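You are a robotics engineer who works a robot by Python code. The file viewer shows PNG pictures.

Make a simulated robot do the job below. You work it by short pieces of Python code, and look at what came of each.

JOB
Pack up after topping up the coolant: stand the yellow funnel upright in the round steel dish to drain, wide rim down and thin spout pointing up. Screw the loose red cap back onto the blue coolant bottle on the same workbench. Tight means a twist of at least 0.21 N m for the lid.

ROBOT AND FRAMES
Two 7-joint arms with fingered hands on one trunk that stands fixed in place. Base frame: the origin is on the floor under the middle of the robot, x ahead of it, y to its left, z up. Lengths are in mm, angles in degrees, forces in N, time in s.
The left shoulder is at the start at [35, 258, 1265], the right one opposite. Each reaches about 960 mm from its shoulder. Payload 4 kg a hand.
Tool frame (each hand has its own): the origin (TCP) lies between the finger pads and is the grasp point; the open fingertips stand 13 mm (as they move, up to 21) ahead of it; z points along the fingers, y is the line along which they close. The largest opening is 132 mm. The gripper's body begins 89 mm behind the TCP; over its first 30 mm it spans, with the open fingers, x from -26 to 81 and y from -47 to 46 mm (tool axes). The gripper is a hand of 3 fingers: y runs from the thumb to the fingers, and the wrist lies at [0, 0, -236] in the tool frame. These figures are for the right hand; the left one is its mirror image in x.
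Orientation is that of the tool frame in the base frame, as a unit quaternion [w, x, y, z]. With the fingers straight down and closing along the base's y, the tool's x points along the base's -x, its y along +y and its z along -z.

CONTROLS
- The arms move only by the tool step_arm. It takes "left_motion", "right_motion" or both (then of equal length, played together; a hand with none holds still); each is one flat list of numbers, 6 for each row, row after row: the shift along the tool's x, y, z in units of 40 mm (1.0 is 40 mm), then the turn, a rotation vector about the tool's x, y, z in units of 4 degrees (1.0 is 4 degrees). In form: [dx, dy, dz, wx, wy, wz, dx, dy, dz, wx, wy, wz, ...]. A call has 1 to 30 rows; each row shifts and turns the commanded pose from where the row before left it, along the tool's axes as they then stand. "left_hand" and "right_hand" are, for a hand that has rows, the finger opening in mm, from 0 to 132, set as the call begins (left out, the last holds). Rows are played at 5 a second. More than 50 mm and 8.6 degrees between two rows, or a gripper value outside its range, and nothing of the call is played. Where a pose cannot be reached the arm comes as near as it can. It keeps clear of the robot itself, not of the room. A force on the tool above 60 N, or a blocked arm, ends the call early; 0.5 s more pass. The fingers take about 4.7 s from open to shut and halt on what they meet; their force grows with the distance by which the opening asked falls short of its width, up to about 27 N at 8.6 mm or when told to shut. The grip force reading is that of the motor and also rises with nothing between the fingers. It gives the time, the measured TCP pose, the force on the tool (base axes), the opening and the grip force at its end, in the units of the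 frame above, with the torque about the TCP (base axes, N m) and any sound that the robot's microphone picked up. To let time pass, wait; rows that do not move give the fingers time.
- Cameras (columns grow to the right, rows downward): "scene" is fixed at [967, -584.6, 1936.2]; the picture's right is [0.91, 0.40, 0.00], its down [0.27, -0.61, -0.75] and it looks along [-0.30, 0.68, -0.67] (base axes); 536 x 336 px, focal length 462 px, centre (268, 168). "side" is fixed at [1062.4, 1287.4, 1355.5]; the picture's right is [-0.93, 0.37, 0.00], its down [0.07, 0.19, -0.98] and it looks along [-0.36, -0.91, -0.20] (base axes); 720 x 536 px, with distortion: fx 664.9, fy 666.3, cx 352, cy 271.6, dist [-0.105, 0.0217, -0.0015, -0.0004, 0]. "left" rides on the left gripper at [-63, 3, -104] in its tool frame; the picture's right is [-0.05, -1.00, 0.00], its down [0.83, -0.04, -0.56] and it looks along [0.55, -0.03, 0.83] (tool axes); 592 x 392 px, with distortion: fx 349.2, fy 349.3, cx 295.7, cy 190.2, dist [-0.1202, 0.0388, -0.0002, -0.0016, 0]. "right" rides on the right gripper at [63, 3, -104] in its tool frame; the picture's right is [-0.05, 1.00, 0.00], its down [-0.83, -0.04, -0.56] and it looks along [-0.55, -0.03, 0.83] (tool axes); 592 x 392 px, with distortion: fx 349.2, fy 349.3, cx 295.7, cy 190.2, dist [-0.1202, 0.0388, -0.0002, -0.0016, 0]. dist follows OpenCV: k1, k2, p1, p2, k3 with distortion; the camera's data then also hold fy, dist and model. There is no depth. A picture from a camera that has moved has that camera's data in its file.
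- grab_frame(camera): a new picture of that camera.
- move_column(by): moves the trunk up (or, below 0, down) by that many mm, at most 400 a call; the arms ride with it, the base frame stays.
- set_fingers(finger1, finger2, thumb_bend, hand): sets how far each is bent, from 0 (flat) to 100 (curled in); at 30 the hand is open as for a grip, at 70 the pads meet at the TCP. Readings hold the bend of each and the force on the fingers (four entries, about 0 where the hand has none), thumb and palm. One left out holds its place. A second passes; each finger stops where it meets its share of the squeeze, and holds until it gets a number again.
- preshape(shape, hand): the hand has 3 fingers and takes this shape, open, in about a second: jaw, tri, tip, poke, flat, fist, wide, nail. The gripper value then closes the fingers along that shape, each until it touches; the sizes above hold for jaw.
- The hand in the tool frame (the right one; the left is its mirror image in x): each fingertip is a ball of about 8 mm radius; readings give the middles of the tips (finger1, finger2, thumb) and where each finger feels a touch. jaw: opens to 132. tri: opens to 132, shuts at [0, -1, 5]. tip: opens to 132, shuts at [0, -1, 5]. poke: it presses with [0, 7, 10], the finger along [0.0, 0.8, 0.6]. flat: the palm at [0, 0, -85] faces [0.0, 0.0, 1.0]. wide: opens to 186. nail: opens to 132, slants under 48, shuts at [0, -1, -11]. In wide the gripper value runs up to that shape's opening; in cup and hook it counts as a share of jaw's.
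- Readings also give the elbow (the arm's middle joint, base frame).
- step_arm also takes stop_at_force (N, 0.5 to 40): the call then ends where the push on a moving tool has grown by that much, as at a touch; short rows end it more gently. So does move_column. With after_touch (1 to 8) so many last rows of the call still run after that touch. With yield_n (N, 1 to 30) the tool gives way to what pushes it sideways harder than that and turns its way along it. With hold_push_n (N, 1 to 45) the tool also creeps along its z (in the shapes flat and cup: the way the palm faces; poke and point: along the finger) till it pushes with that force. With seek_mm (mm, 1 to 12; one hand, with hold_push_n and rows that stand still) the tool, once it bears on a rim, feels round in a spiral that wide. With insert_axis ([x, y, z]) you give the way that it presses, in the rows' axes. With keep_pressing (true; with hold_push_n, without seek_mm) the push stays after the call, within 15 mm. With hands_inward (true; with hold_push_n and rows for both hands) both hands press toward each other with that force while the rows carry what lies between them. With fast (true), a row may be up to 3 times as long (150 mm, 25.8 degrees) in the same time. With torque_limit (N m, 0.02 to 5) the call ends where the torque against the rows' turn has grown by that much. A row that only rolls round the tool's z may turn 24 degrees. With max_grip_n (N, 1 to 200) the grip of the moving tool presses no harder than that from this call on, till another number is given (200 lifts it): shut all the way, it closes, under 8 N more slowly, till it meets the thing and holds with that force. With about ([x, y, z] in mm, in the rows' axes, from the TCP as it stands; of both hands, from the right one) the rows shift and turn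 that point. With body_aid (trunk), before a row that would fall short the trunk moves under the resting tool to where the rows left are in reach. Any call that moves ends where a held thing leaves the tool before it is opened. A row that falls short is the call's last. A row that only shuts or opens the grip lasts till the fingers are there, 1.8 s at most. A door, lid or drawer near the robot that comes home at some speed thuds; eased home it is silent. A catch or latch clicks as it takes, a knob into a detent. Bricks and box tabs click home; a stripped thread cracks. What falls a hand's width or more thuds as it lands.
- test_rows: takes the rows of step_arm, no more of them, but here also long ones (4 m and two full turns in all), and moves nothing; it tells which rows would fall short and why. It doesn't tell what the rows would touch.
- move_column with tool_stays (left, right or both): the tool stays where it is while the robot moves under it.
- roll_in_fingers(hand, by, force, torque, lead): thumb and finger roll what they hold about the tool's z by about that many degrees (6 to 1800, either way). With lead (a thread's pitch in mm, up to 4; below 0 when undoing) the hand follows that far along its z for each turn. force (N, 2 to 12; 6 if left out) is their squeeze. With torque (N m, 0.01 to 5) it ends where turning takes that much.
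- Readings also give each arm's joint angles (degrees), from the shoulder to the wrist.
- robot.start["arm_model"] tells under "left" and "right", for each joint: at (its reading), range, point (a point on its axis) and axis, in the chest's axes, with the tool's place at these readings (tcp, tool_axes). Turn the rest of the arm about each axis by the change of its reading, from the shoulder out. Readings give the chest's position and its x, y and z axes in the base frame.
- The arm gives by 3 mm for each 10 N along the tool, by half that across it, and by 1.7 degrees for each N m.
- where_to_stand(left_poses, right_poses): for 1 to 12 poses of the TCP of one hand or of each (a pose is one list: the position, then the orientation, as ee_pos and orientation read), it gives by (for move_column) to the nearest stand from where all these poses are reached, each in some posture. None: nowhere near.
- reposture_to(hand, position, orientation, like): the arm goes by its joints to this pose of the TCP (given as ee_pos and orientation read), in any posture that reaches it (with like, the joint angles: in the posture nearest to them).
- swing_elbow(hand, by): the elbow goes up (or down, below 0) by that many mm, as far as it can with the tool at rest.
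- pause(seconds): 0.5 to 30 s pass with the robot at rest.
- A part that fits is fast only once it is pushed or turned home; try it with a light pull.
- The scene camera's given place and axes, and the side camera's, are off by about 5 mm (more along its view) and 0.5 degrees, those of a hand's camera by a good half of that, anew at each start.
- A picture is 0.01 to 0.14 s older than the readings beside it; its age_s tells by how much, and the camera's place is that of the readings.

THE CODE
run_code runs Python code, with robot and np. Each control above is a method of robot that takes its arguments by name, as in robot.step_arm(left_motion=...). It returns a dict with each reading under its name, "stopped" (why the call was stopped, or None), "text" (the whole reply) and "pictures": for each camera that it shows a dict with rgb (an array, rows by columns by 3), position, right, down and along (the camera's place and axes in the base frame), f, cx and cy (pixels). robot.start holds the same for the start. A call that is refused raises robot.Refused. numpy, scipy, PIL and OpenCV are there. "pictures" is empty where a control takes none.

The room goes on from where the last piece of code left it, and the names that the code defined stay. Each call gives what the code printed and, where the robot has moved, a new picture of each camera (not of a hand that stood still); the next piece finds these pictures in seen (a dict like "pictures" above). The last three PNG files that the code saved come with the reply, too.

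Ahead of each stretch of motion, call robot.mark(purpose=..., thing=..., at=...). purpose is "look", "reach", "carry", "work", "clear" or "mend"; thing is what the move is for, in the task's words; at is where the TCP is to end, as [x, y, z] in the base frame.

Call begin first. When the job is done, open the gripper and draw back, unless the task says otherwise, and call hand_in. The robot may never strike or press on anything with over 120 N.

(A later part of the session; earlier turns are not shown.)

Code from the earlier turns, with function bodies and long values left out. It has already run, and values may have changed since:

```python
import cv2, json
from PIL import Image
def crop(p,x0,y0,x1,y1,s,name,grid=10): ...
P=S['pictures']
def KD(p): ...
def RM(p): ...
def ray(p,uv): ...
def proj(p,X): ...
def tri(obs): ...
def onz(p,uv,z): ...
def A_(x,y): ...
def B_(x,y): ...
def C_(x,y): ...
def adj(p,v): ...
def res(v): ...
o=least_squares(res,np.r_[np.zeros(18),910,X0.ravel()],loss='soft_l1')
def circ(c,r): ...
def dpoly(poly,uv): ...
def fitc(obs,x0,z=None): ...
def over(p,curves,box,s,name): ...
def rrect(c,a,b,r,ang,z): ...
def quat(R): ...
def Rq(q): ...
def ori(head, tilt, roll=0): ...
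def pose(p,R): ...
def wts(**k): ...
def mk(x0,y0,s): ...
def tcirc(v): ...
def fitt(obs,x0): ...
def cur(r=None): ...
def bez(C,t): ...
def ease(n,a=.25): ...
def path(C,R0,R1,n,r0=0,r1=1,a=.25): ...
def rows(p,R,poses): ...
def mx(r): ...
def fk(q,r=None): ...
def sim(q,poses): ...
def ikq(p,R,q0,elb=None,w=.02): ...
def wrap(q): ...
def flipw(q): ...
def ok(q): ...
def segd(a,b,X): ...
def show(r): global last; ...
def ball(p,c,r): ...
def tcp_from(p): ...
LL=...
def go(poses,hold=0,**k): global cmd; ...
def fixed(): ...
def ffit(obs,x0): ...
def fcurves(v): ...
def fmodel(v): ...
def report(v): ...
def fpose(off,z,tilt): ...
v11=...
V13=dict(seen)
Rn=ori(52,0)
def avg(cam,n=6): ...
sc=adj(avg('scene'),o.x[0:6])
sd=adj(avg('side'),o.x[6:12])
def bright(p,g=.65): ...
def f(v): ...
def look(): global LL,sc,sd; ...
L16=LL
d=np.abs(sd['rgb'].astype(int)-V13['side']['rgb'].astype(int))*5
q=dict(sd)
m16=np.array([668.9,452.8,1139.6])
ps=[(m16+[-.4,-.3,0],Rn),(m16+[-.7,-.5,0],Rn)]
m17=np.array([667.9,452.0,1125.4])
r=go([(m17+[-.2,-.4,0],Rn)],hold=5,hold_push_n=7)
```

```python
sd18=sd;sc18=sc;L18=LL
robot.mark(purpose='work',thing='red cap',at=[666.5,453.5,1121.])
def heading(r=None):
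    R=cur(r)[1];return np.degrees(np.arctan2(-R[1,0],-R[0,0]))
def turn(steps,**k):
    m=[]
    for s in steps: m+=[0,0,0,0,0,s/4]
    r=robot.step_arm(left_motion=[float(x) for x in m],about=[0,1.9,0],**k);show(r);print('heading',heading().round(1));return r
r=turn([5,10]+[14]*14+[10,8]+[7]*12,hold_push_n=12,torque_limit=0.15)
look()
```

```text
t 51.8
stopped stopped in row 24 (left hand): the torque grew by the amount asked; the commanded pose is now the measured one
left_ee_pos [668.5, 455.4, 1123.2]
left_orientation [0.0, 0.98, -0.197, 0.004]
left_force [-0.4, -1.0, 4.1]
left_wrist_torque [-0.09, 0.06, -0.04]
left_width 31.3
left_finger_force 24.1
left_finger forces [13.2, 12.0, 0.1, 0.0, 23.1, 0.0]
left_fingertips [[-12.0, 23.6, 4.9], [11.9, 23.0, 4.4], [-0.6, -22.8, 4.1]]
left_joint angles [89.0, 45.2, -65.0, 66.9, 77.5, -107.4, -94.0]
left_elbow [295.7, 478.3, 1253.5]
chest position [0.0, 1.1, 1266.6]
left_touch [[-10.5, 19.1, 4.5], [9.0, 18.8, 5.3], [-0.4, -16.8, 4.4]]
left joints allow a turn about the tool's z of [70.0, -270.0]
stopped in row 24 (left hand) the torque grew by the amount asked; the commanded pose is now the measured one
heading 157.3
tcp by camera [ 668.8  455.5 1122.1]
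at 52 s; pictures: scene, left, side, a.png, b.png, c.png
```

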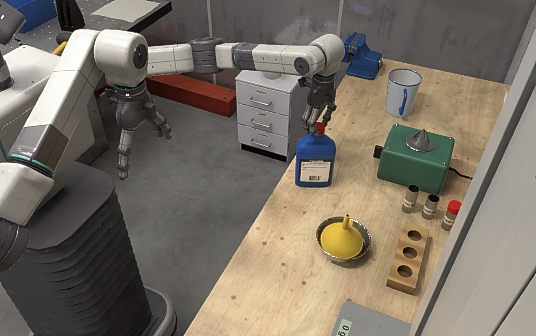

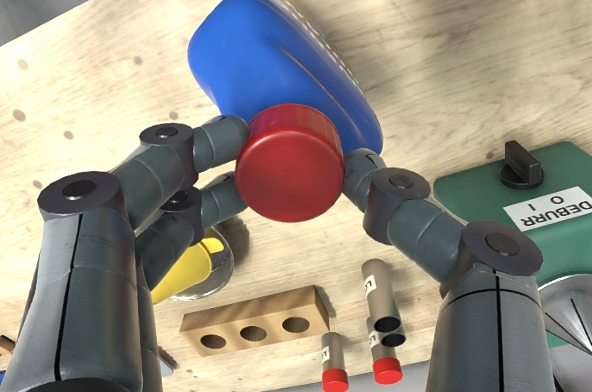

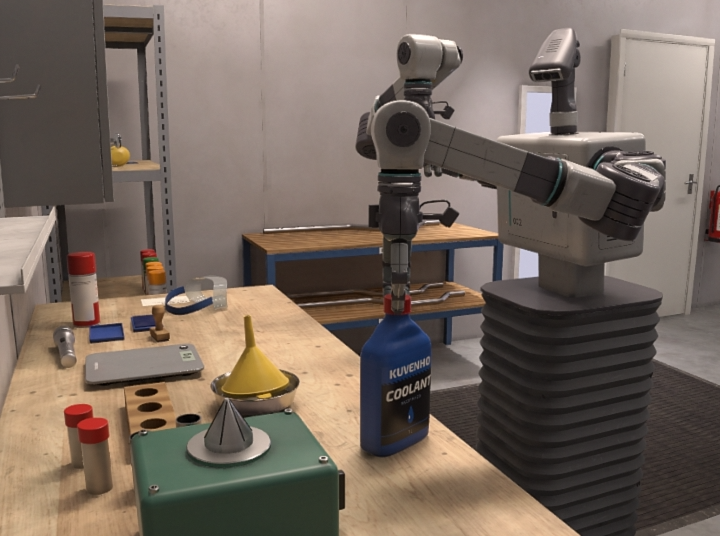

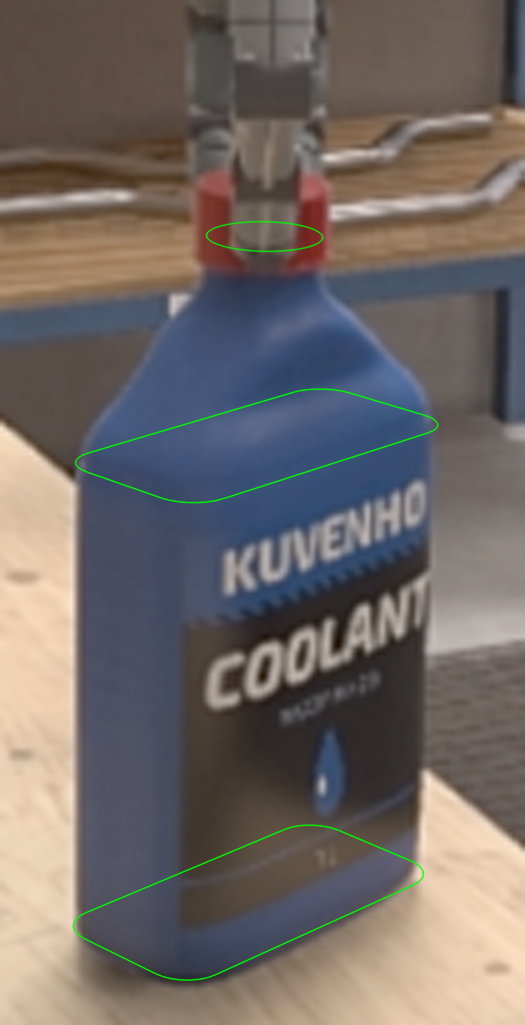

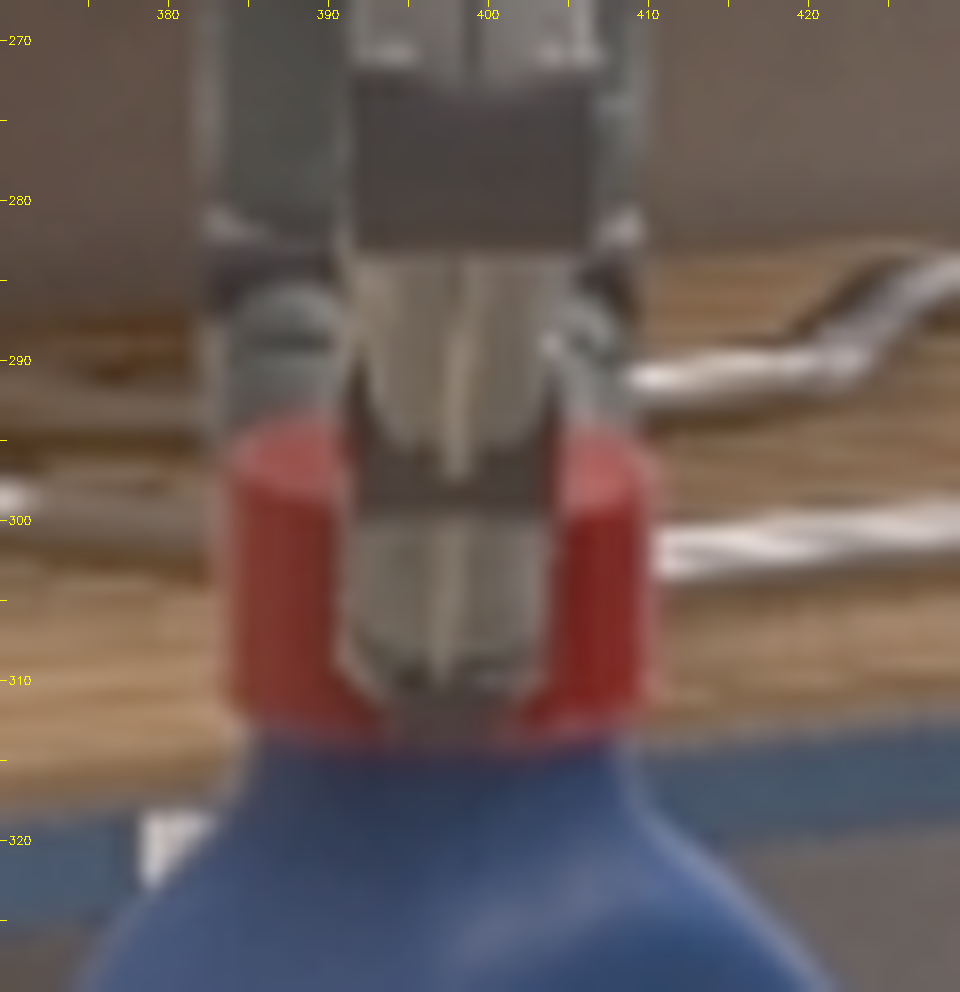

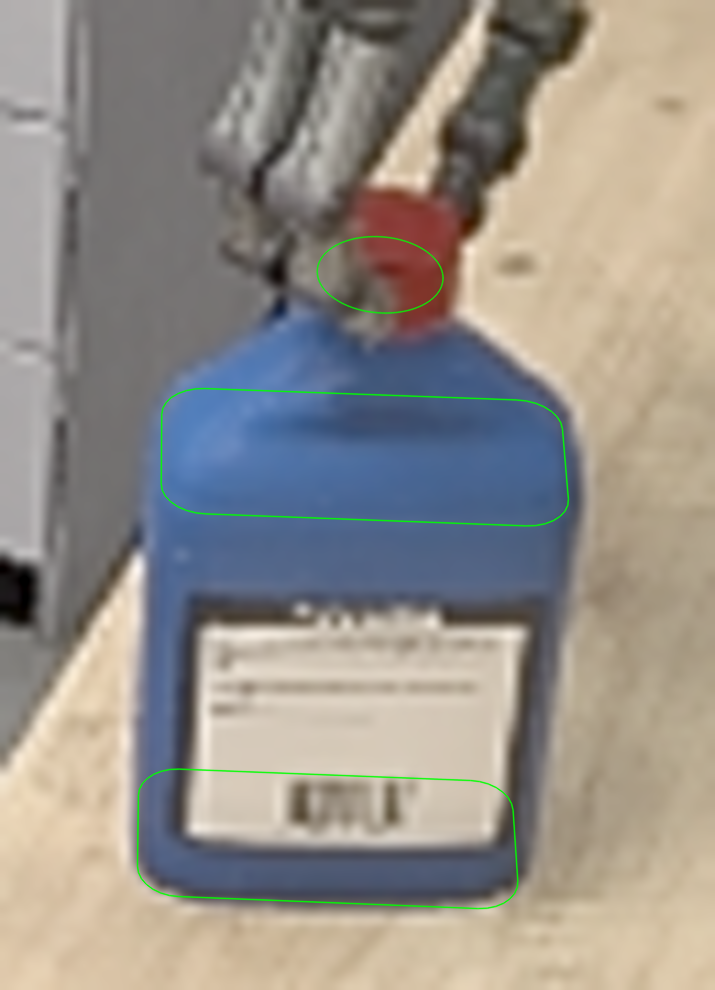

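```python
sd19=sd;sc19=sc;L19=LL
r=turn([0,0]+[1.5]*16,hold_push_n=18,torque_limit=0.35)
print([l for l in r['text'].split('\n') if not l.startswith(('left_','right_'))])
look()
```

```text
t 58.6
stopped None
left_ee_pos [670.2, 455.1, 1122.0]
left_orientation [-0.004, 0.92, -0.391, 0.008]
left_force [0.1, -1.0, 16.8]
left_wrist_torque [-0.11, 0.16, 0.25]
left_width 32.9
left_finger_force 24.2
left_finger forces [13.9, 14.9, 0.1, 0.0, 26.5, 0.0]
left_fingertips [[-12.0, 23.6, 4.9], [11.8, 22.8, 3.8], [0.3, -22.9, 3.0]]
left_joint angles [88.8, 45.4, -65.2, 67.0, 77.4, -106.5, -117.2]
left_elbow [292.0, 479.9, 1253.9]
chest position [-2.6, 0.5, 1266.3]
left_touch [[-10.4, 19.2, 4.8], [9.1, 19.0, 3.7], [1.3, -18.5, 2.6]]
left joints allow a turn about the tool's z of [50.0, -290.0]
heading 133.9
['t: 58.6', "left joints allow a turn about the tool's z of: [50.0, -290.0]", 'trunk travel left (down, up): [-293.0, 168.0]', 'chest position: [-2.6, 0.5, 1266.3]', 'chest axes: [[0.9971, 0.0, -0.0761], [0.0, 1.0, 0.0], [0.0761, 0.0, 0.9971]]']
tcp by camera [ 669.8  454.5 1121.3]
at 59 s; pictures: scene, left, side, a.png, b.png, c.png
```

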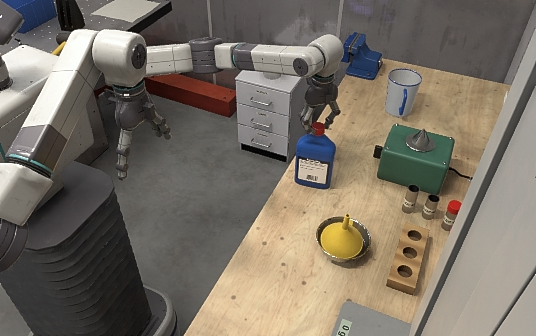

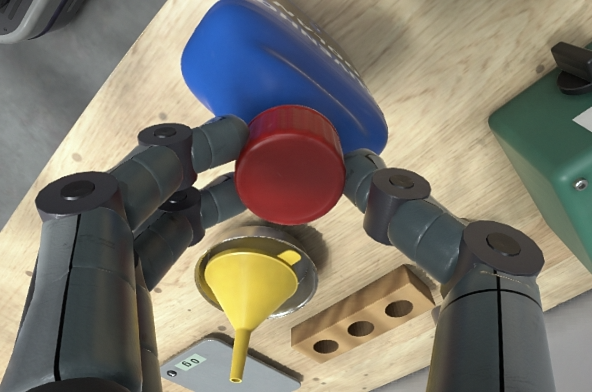

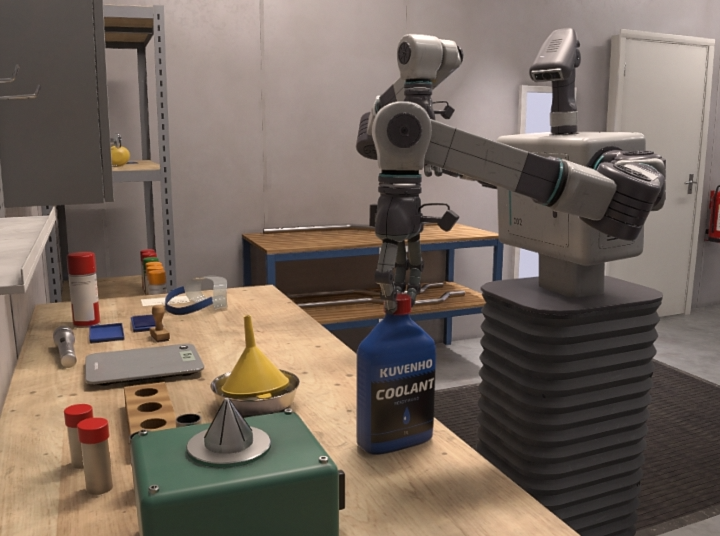

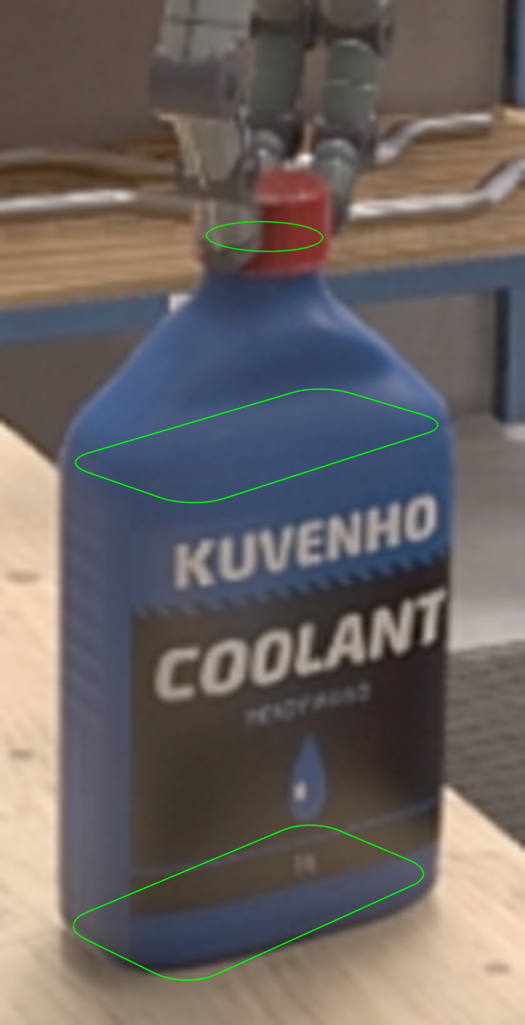

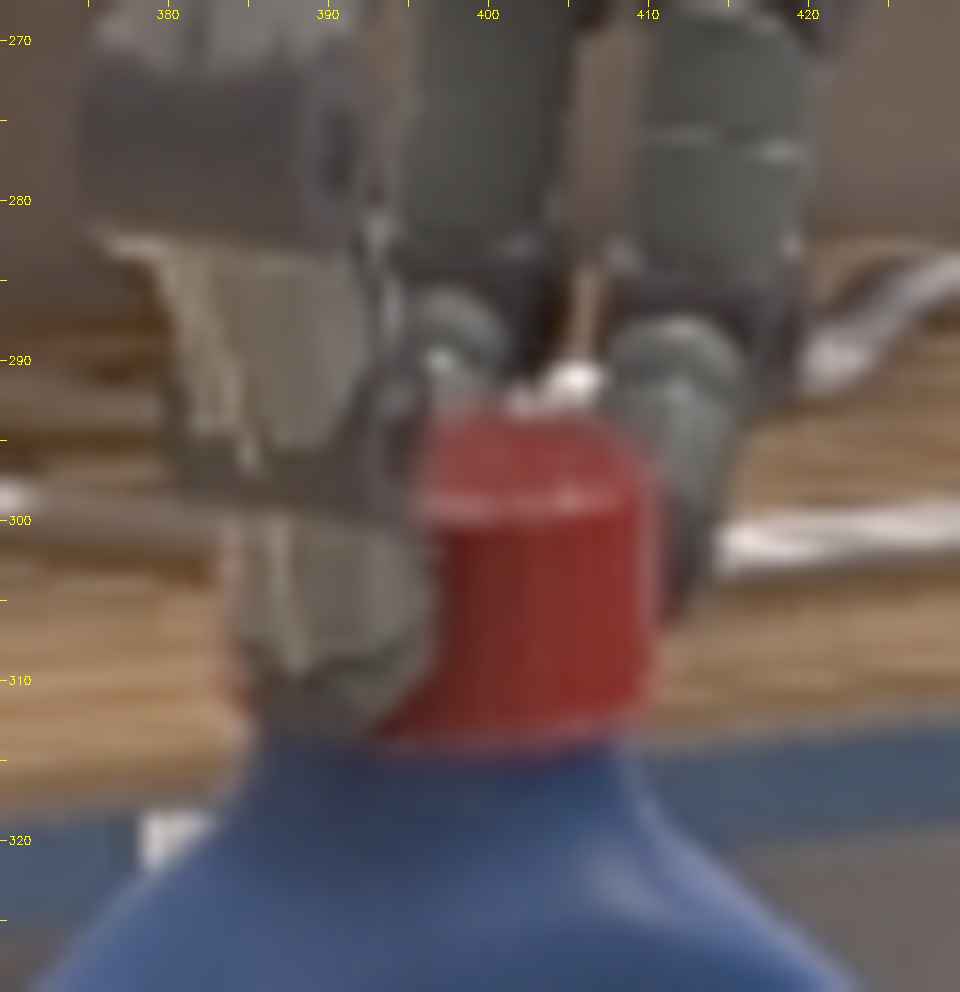

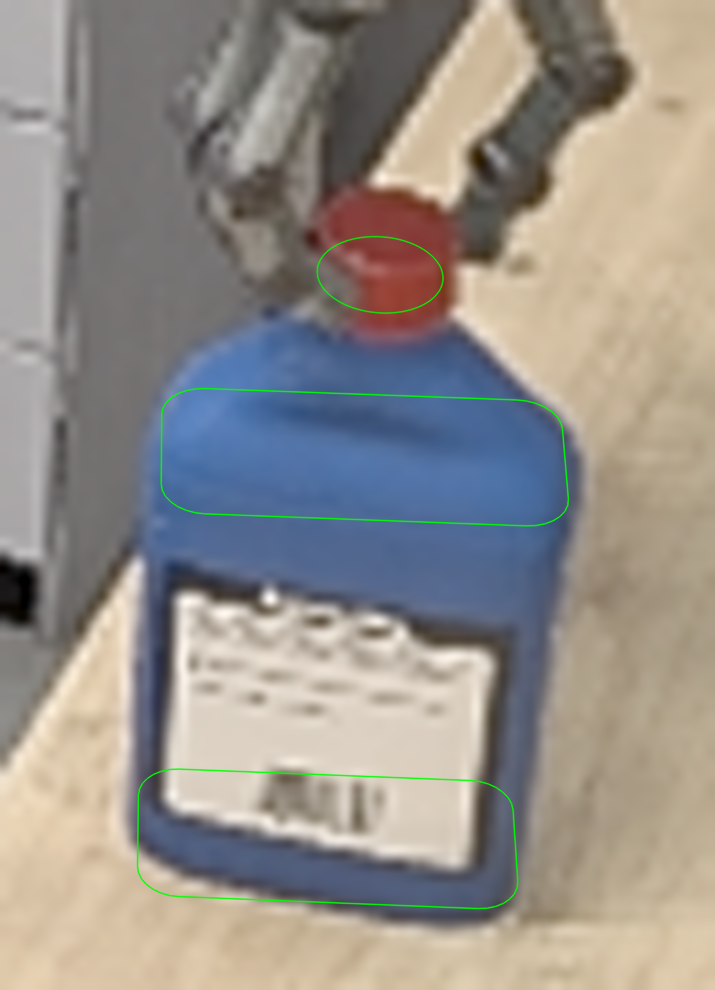

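```python
sd20=sd;sc20=sc;L20=LL
e=mk(283,105,11)
def yaw(p,qs,z):
    A,B=[onz(p,e(*q),z) for q in qs];return np.degrees(np.arctan2(*(B-A)[[1,0]])).round(1),((A+B)/2).round(1)
print('start',yaw(sc,[(178,837),(492,847)],925),yaw(sc,[(195,620),(522,628)],1005))
print('run down',yaw(sc,[(185,838),(500,847)],925),yaw(sc,[(198,625),(530,625)],1005))
print('now',yaw(sc,[(165,808),(473,872)],925),yaw(sc,[(175,592),(497,652)],1005))
crop(bright(L19),215,75,365,230,6,'a.png');crop(bright(L20),215,75,365,230,6,'b.png')
```

```text
start (np.float64(21.6), array([675.1, 434. , 925. ])) (np.float64(22.2), array([ 674.7,  437.7, 1005. ]))
run down (np.float64(21.9), array([677.1, 434.7, 925. ])) (np.float64(24.3), array([ 676.2,  437.9, 1005. ]))
now (np.float64(7.2), array([670.4, 432.9, 925. ])) (np.float64(8.2), array([ 668.5,  435.9, 1005. ]))
at 59 s; pictures: a.png, b.png
```

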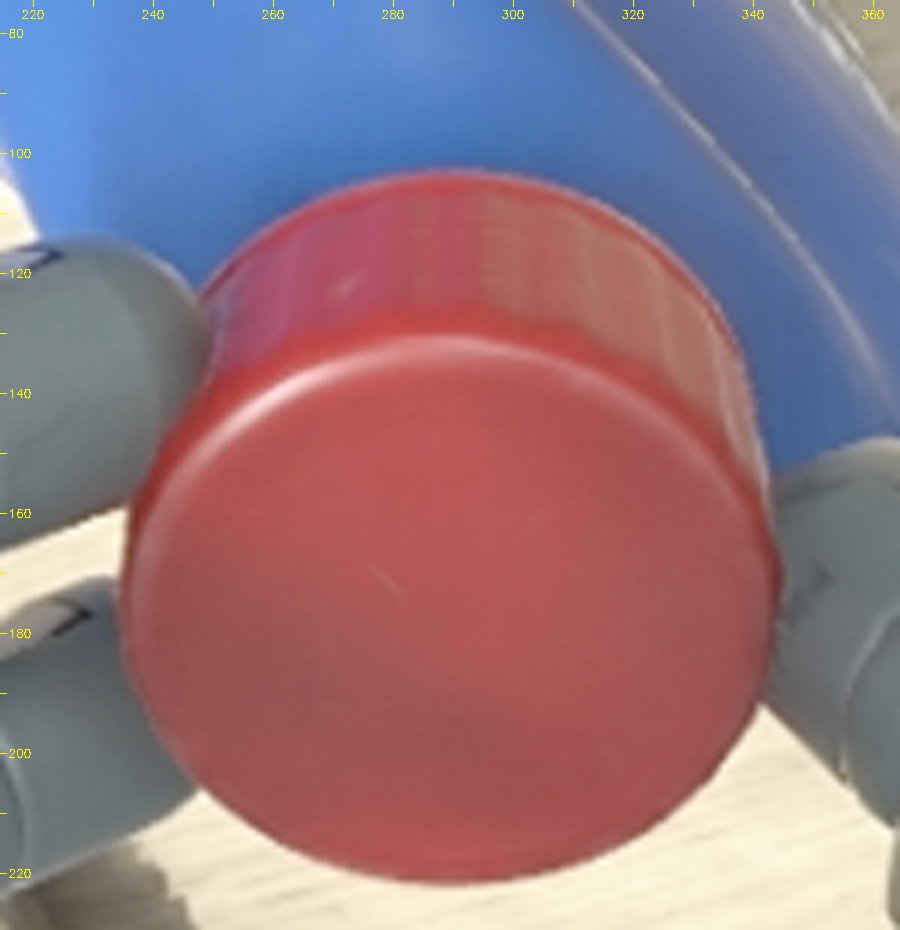

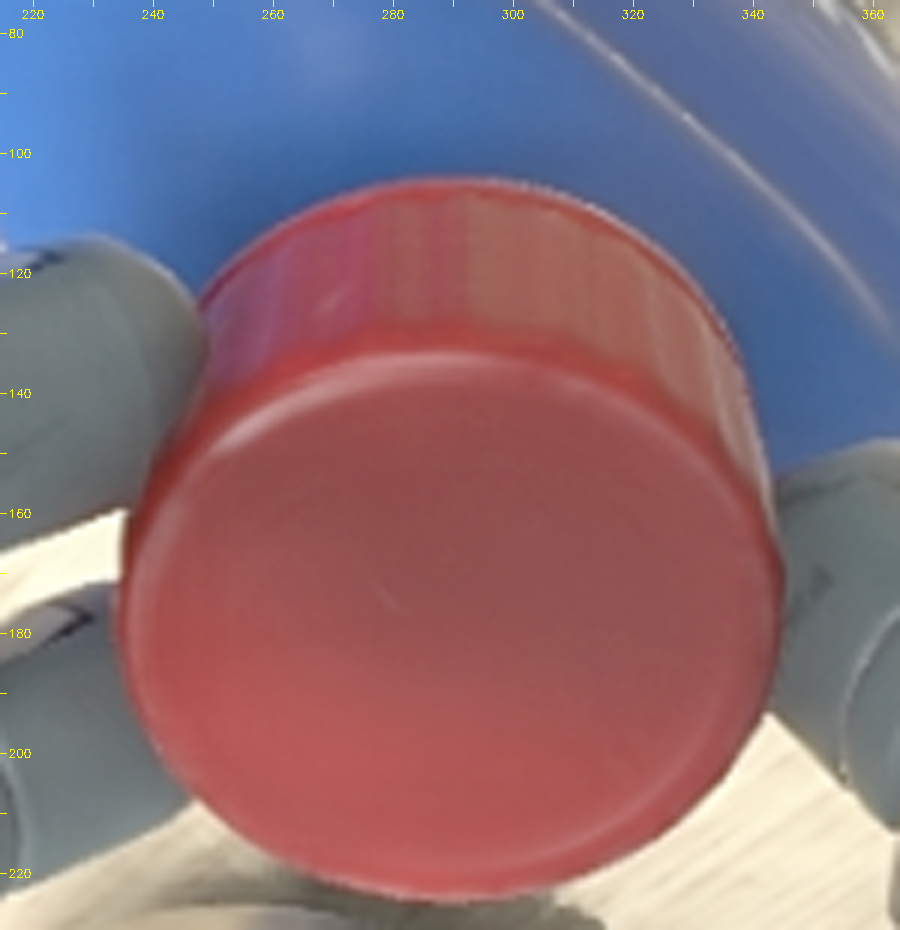

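```python
r=turn([0,0,0]+[1.0]*7,hold_push_n=28,torque_limit=0.13,left_hand=0,max_grip_n=28)
print([l for l in r['text'].split('\n') if not l.startswith(('left_','right_'))])
look()
crop(bright(LL),215,75,365,230,6,'b.png')
```

```text
t 62.2
stopped None
left_ee_pos [670.0, 455.3, 1119.6]
left_orientation [-0.003, 0.896, -0.445, 0.007]
left_force [-0.2, -0.7, 29.0]
left_wrist_torque [-0.07, 0.15, 0.4]
left_width 34.2
left_finger_force 27.2
left_finger forces [16.3, 18.4, 0.0, 0.0, 32.6, 0.0]
left_fingertips [[-11.7, 24.1, 4.3], [11.8, 22.8, 3.8], [0.3, -22.9, 3.0]]
left_joint angles [88.7, 45.0, -65.3, 66.3, 77.4, -106.3, -124.4]
left_elbow [294.1, 477.9, 1250.7]
chest position [-4.2, 0.4, 1266.2]
left_touch [[-10.6, 18.9, 4.2], [9.9, 19.5, 3.8], [1.2, -18.1, 4.3]]
left joints allow a turn about the tool's z of [40.0, -300.0]
heading 127.2
['t: 62.2', "left joints allow a turn about the tool's z of: [40.0, -300.0]", 'trunk travel left (down, up): [-293.0, 168.0]', 'chest position: [-4.2, 0.4, 1266.2]', 'chest axes: [[0.9972, 0.0, -0.075], [0.0, 1.0, 0.0006], [0.075, -0.0006, 0.9972]]']
tcp by camera [ 670.1  454.5 1119.8]
at 62 s; pictures: scene, left, side, a.png, c.png, b.png
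```

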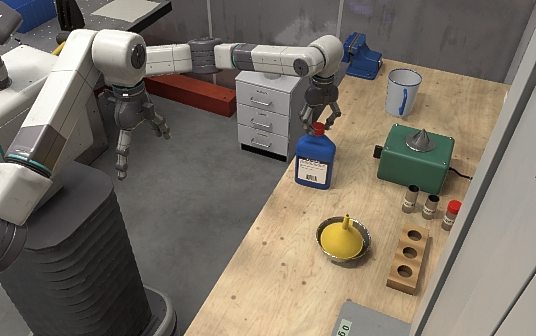

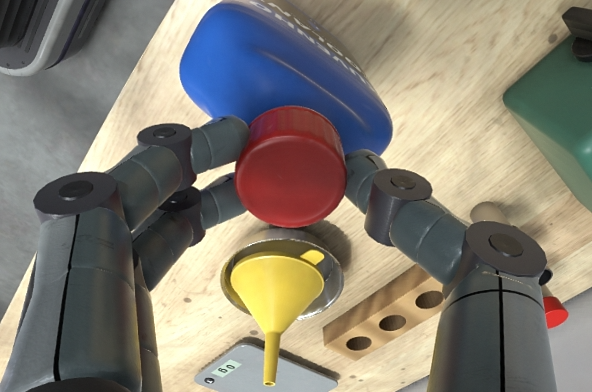

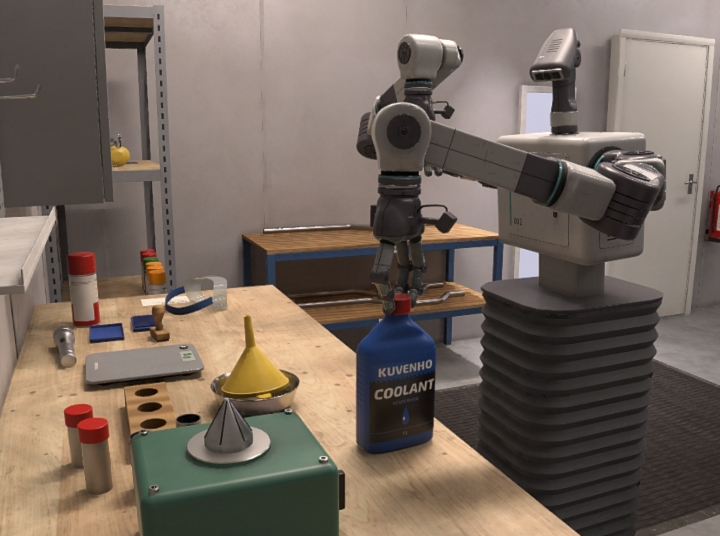

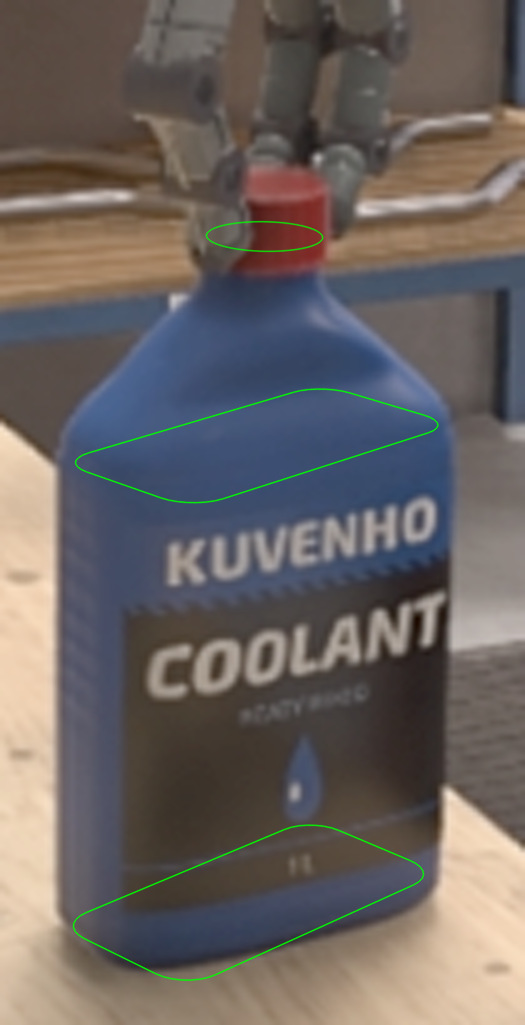

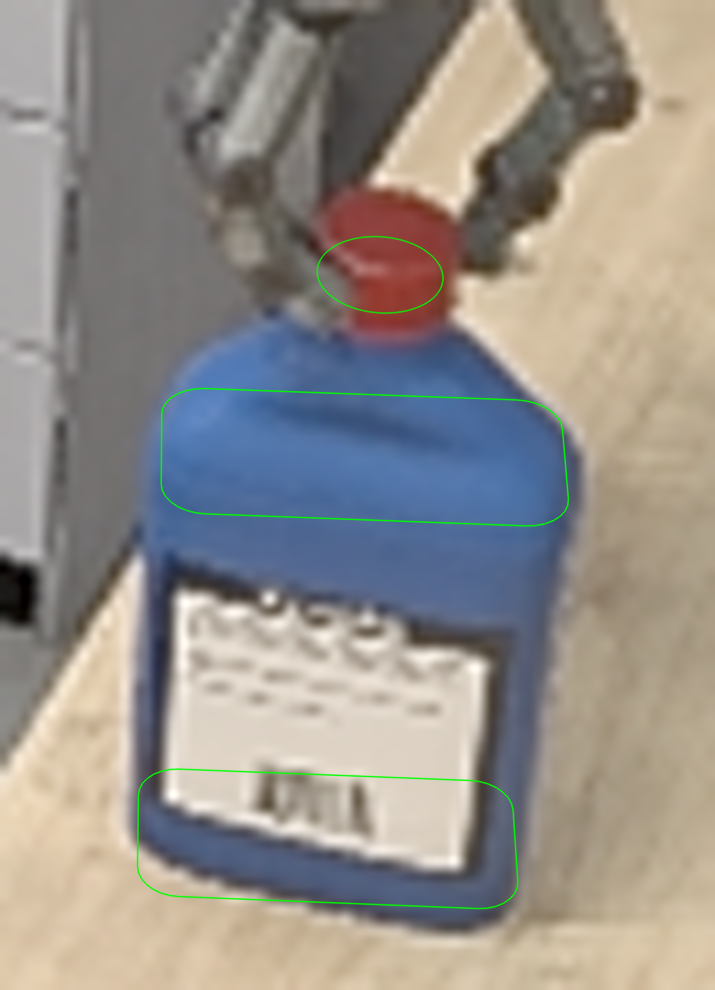

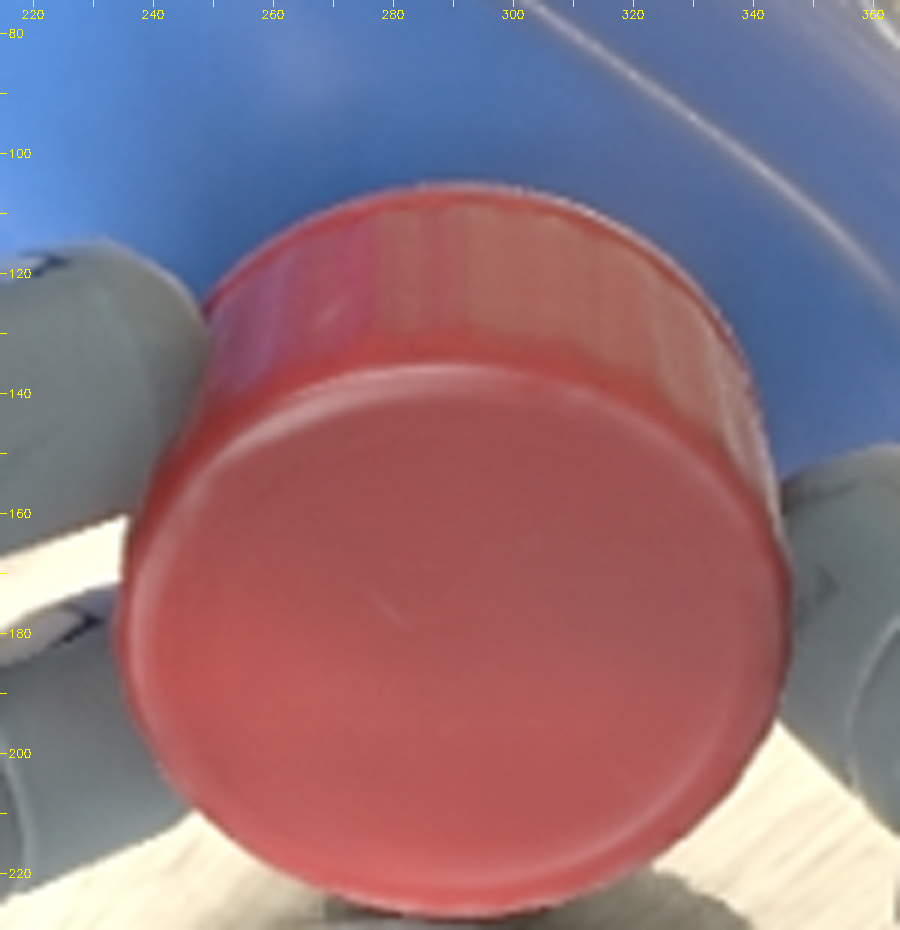

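```python
print(yaw(sc,[(163,803),(466,876)],925))
END=np.array([545.,420,1235])
robot.mark(purpose='clear',thing='red cap',at=END.tolist())
r=turn([-.6,-.4,0,0],hold_push_n=2)
if r['left_force'][2]<10:
    cmd=cur();c1,R1=cmd
    r=go([],hold=1,left_hand=58)
    ps=path([c1,c1+[0,0,90],END+[45,12,0],END],R1,R1,10)
    tx=robot.test_rows(left_motion=rows(*cmd,ps))['text'];print(tx)
    if tx.startswith('every') and r['left_width']>50: r=go(ps,left_hand=110)
```

```text
(np.float64(4.6), array([669.1, 432.6, 925. ]))
t 63.3
stopped None
left_ee_pos [670.2, 455.5, 1121.1]
left_orientation [-0.002, 0.898, -0.44, 0.004]
left_force [-0.9, -1.2, 3.0]
left_wrist_torque [-0.09, 0.08, 0.07]
left_width 33.8
left_finger_force 27.2
left_finger forces [14.2, 14.3, 0.0, 0.0, 26.4, 0.0]
left_fingertips [[-11.7, 24.1, 4.3], [11.8, 22.8, 3.8], [0.3, -22.9, 3.0]]
left_joint angles [88.9, 45.2, -65.0, 66.8, 77.4, -107.2, -123.4]
left_elbow [297.4, 479.2, 1252.3]
chest position [-0.1, -0.2, 1266.6]
left_mean force [-0.17, -1.27, 5.26]
left_touch [[-9.8, 18.1, 3.7], [9.2, 19.2, 4.0], [1.4, -17.0, 2.6]]
right_mean force [0.12, -0.16, 0.3]
left joints allow a turn about the tool's z of [40.0, -300.0]
heading 127.8
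(1, np.float64(0.0), np.float64(0.0))
t 64.7
stopped None
left_ee_pos [669.3, 455.6, 1119.2]
left_orientation [-0.002, 0.897, -0.442, 0.004]
left_force [-0.2, -0.2, -0.2]
left_wrist_torque [0.01, 0.01, 0.06]
left_width 57.6
left_finger_force 0.0
left_finger forces [0.0, 0.0, 0.0, 0.1, 0.0, 0.0]
left_fingertips [[-12.0, 36.7, 5.8], [12.3, 37.0, 5.2], [0.8, -38.2, 4.7]]
left_joint angles [88.7, 45.4, -65.1, 67.3, 77.4, -107.0, -123.4]
left_elbow [293.0, 482.8, 1254.6]
chest position [0.3, 0.2, 1266.7]
left_mean force [0.03, -0.65, 1.54]
right_mean force [-0.11, -0.03, 0.21]
left joints allow a turn about the tool's z of [40.0, -300.0]
err [-0.9  0.1 -1.9] [ 0.   -0.   -0.26]
every row is in reach
left fingertips at the last pose, as now bent (base frame): [[508.0, 408.0, 1227.0], [522.0, 389.0, 1228.0], [574.0, 444.0, 1230.0]]
(10, np.float64(25.5), np.float64(0.0))
t 67.2
stopped None
left_ee_pos [543.6, 420.4, 1234.5]
left_orientation [-0.003, 0.897, -0.442, 0.004]
left_force [0.5, -0.8, 0.2]
left_wrist_torque [-0.01, 0.01, 0.0]
left_width 109.6
left_finger_force 0.0
left_finger forces [0.0, 0.0, 0.0, 0.1, 0.0, 0.1]
left_fingertips [[-11.8, 62.7, 4.6], [12.5, 62.1, 5.6], [-0.1, -63.5, 3.5]]
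left_joint angles [109.7, 62.9, -79.0, 97.2, 100.1, -113.0, -105.5]
left_elbow [209.6, 545.7, 1321.3]
chest position [-1.0, 1.8, 1266.2]
left joints allow a turn about the tool's z of [60.0, -280.0]
err [-1.4  0.4 -0.5] [ 0.1  -0.05 -0.26]
at 67 s; pictures: scene, left, side
```

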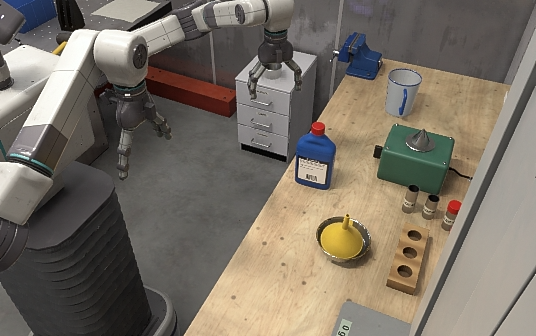

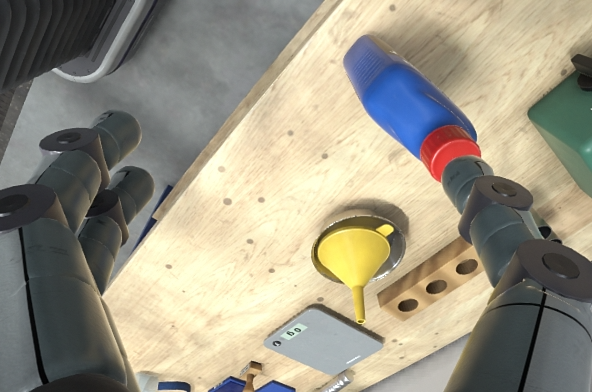

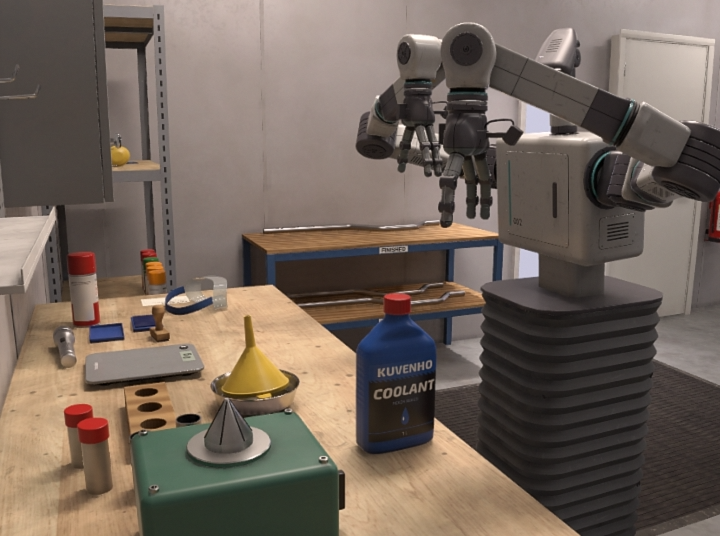

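```python
sc=adj(avg('scene',4),o.x[0:6]);sd=adj(avg('side',4),o.x[6:12])
cv=fcurves(v11)[:2]
over(sd,cv,(200,280,450,465),6,'a.png');over(sc,cv,(283,110,385,275),7,'b.png')
d=np.abs(sc['rgb'].astype(int)-P['scene']['rgb'].astype(int))*3
Image.fromarray(cv2.resize(d.clip(0,255).astype(np.uint8),None,fx=2,fy=2)).save('c.png')
def sh(p,q,box):
    x0,y0,x1,y1=box;g=lambda z:z['rgb'][y0:y1,x0:x1].astype(np.float32)@np.array([1,0,-1],np.float32)
    return np.round(cv2.phaseCorrelate(g(p),g(q))[0],2)
print('spout drift since t=35 s, px',sh(V13['side'],sd,(232,308,264,340)),sh(V13['scene'],sc,(336,206,360,230)))
top,e_=tri([(sd,mk(200,305,7)(331,80)),(sc,mk(265,185,10)(822,303))]);ax=top-v11[:3];print(top,e_,np.degrees(np.arccos(ax[2]/np.linalg.norm(ax))))
```

```text
spout drift since t=35 s, px [ 0.34 -0.04] [-0.04  0.14]
[ 833.89139055  220.9901231  1054.44364908] [[0.3, -0.1], [0.2, 0.1]] 6.7656980830912286
at 67 s; pictures: a.png, b.png, c.png
```

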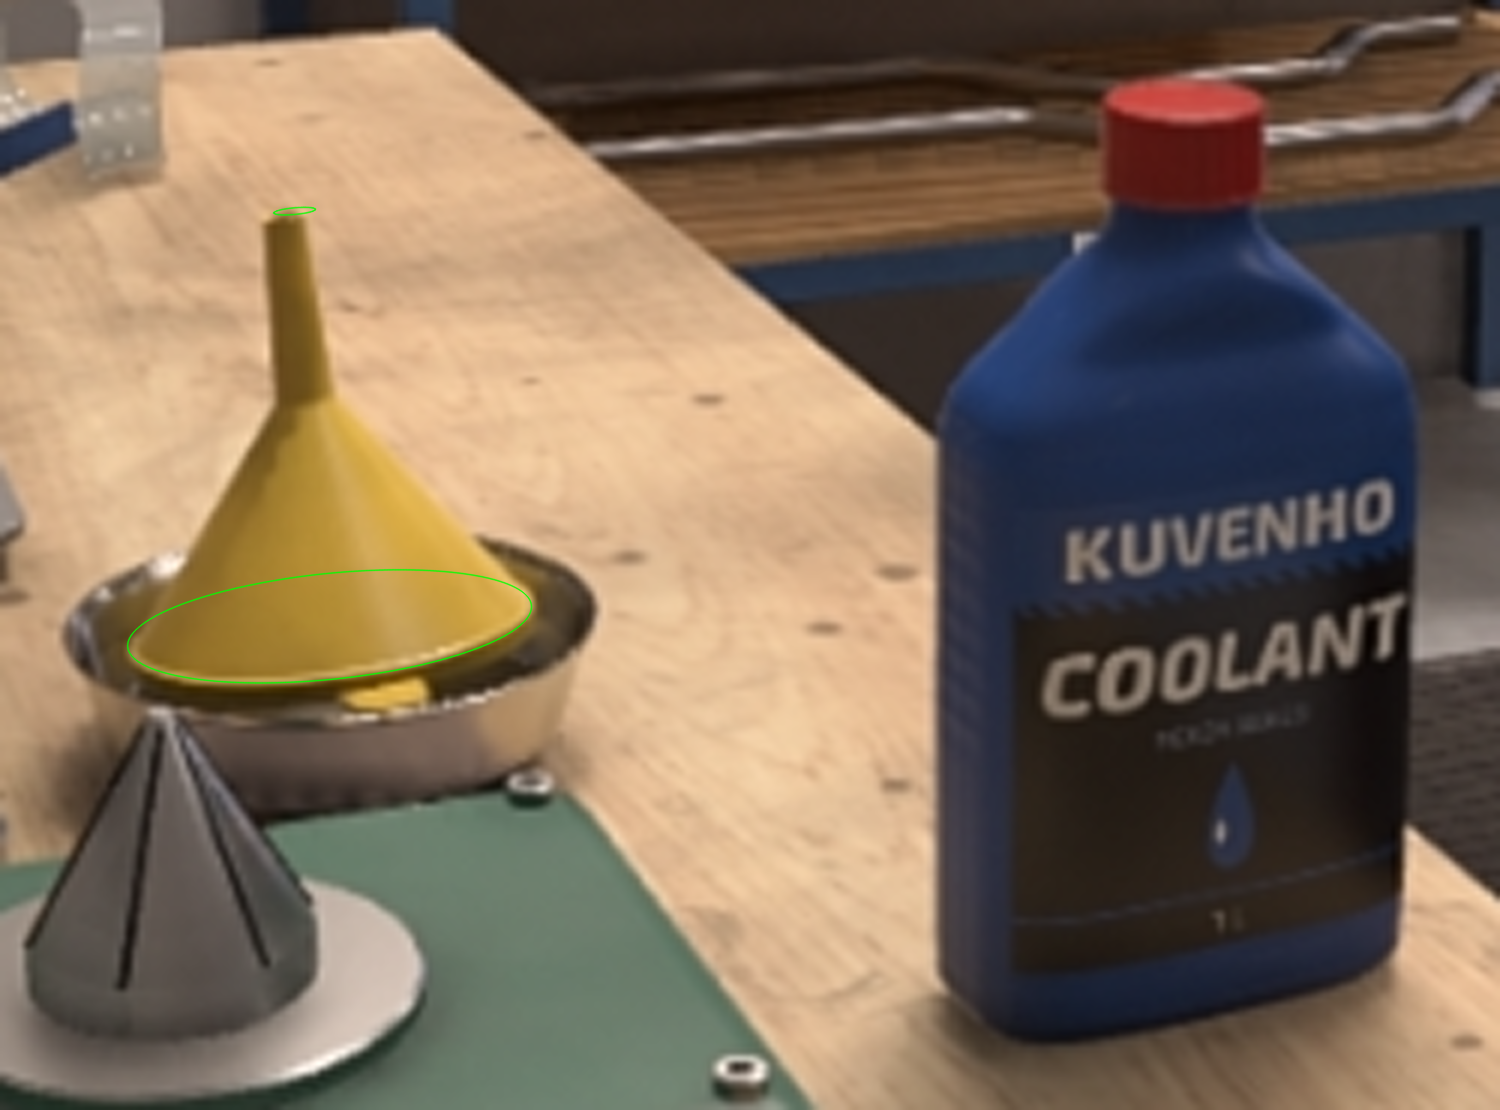

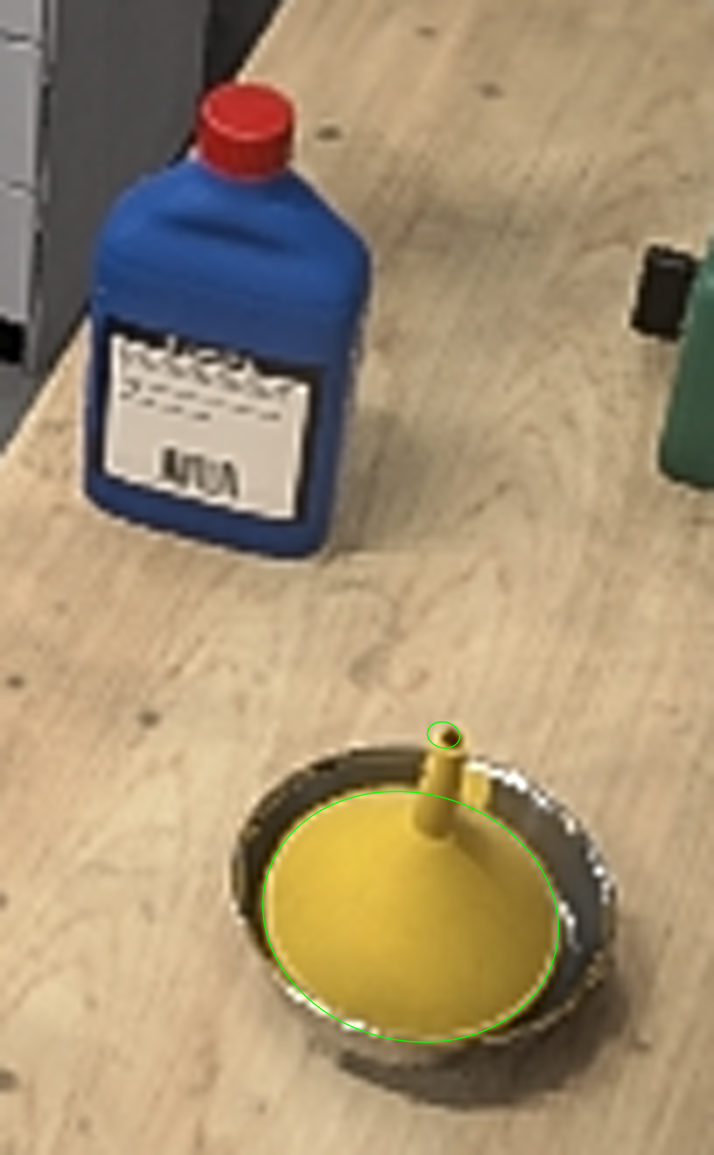

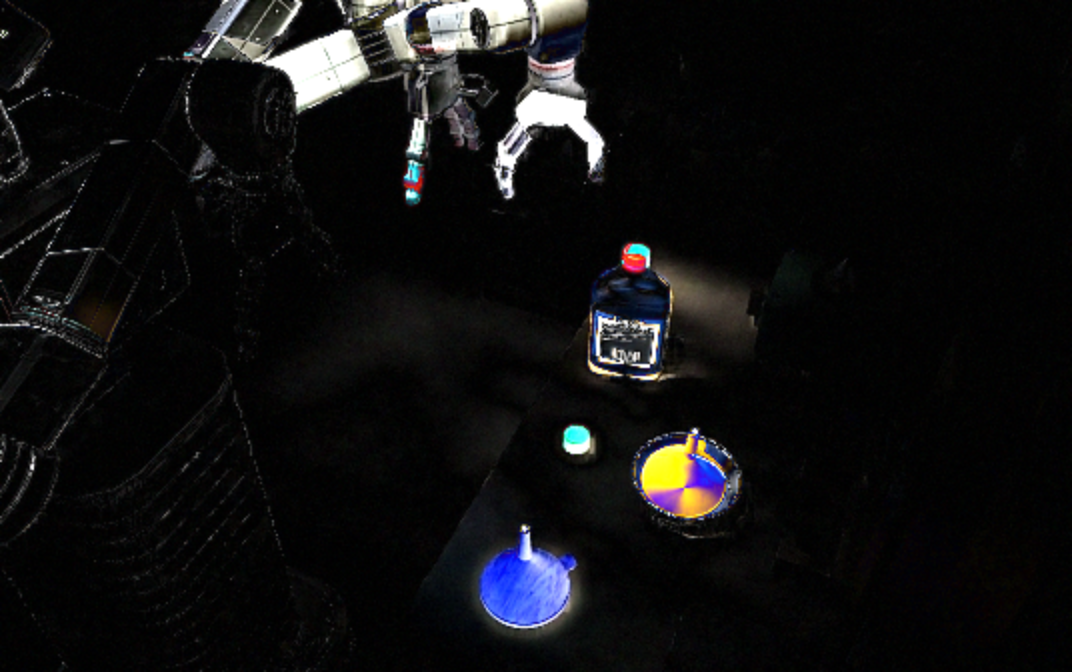

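Request:
hand_in()

```text
Handed in.
```

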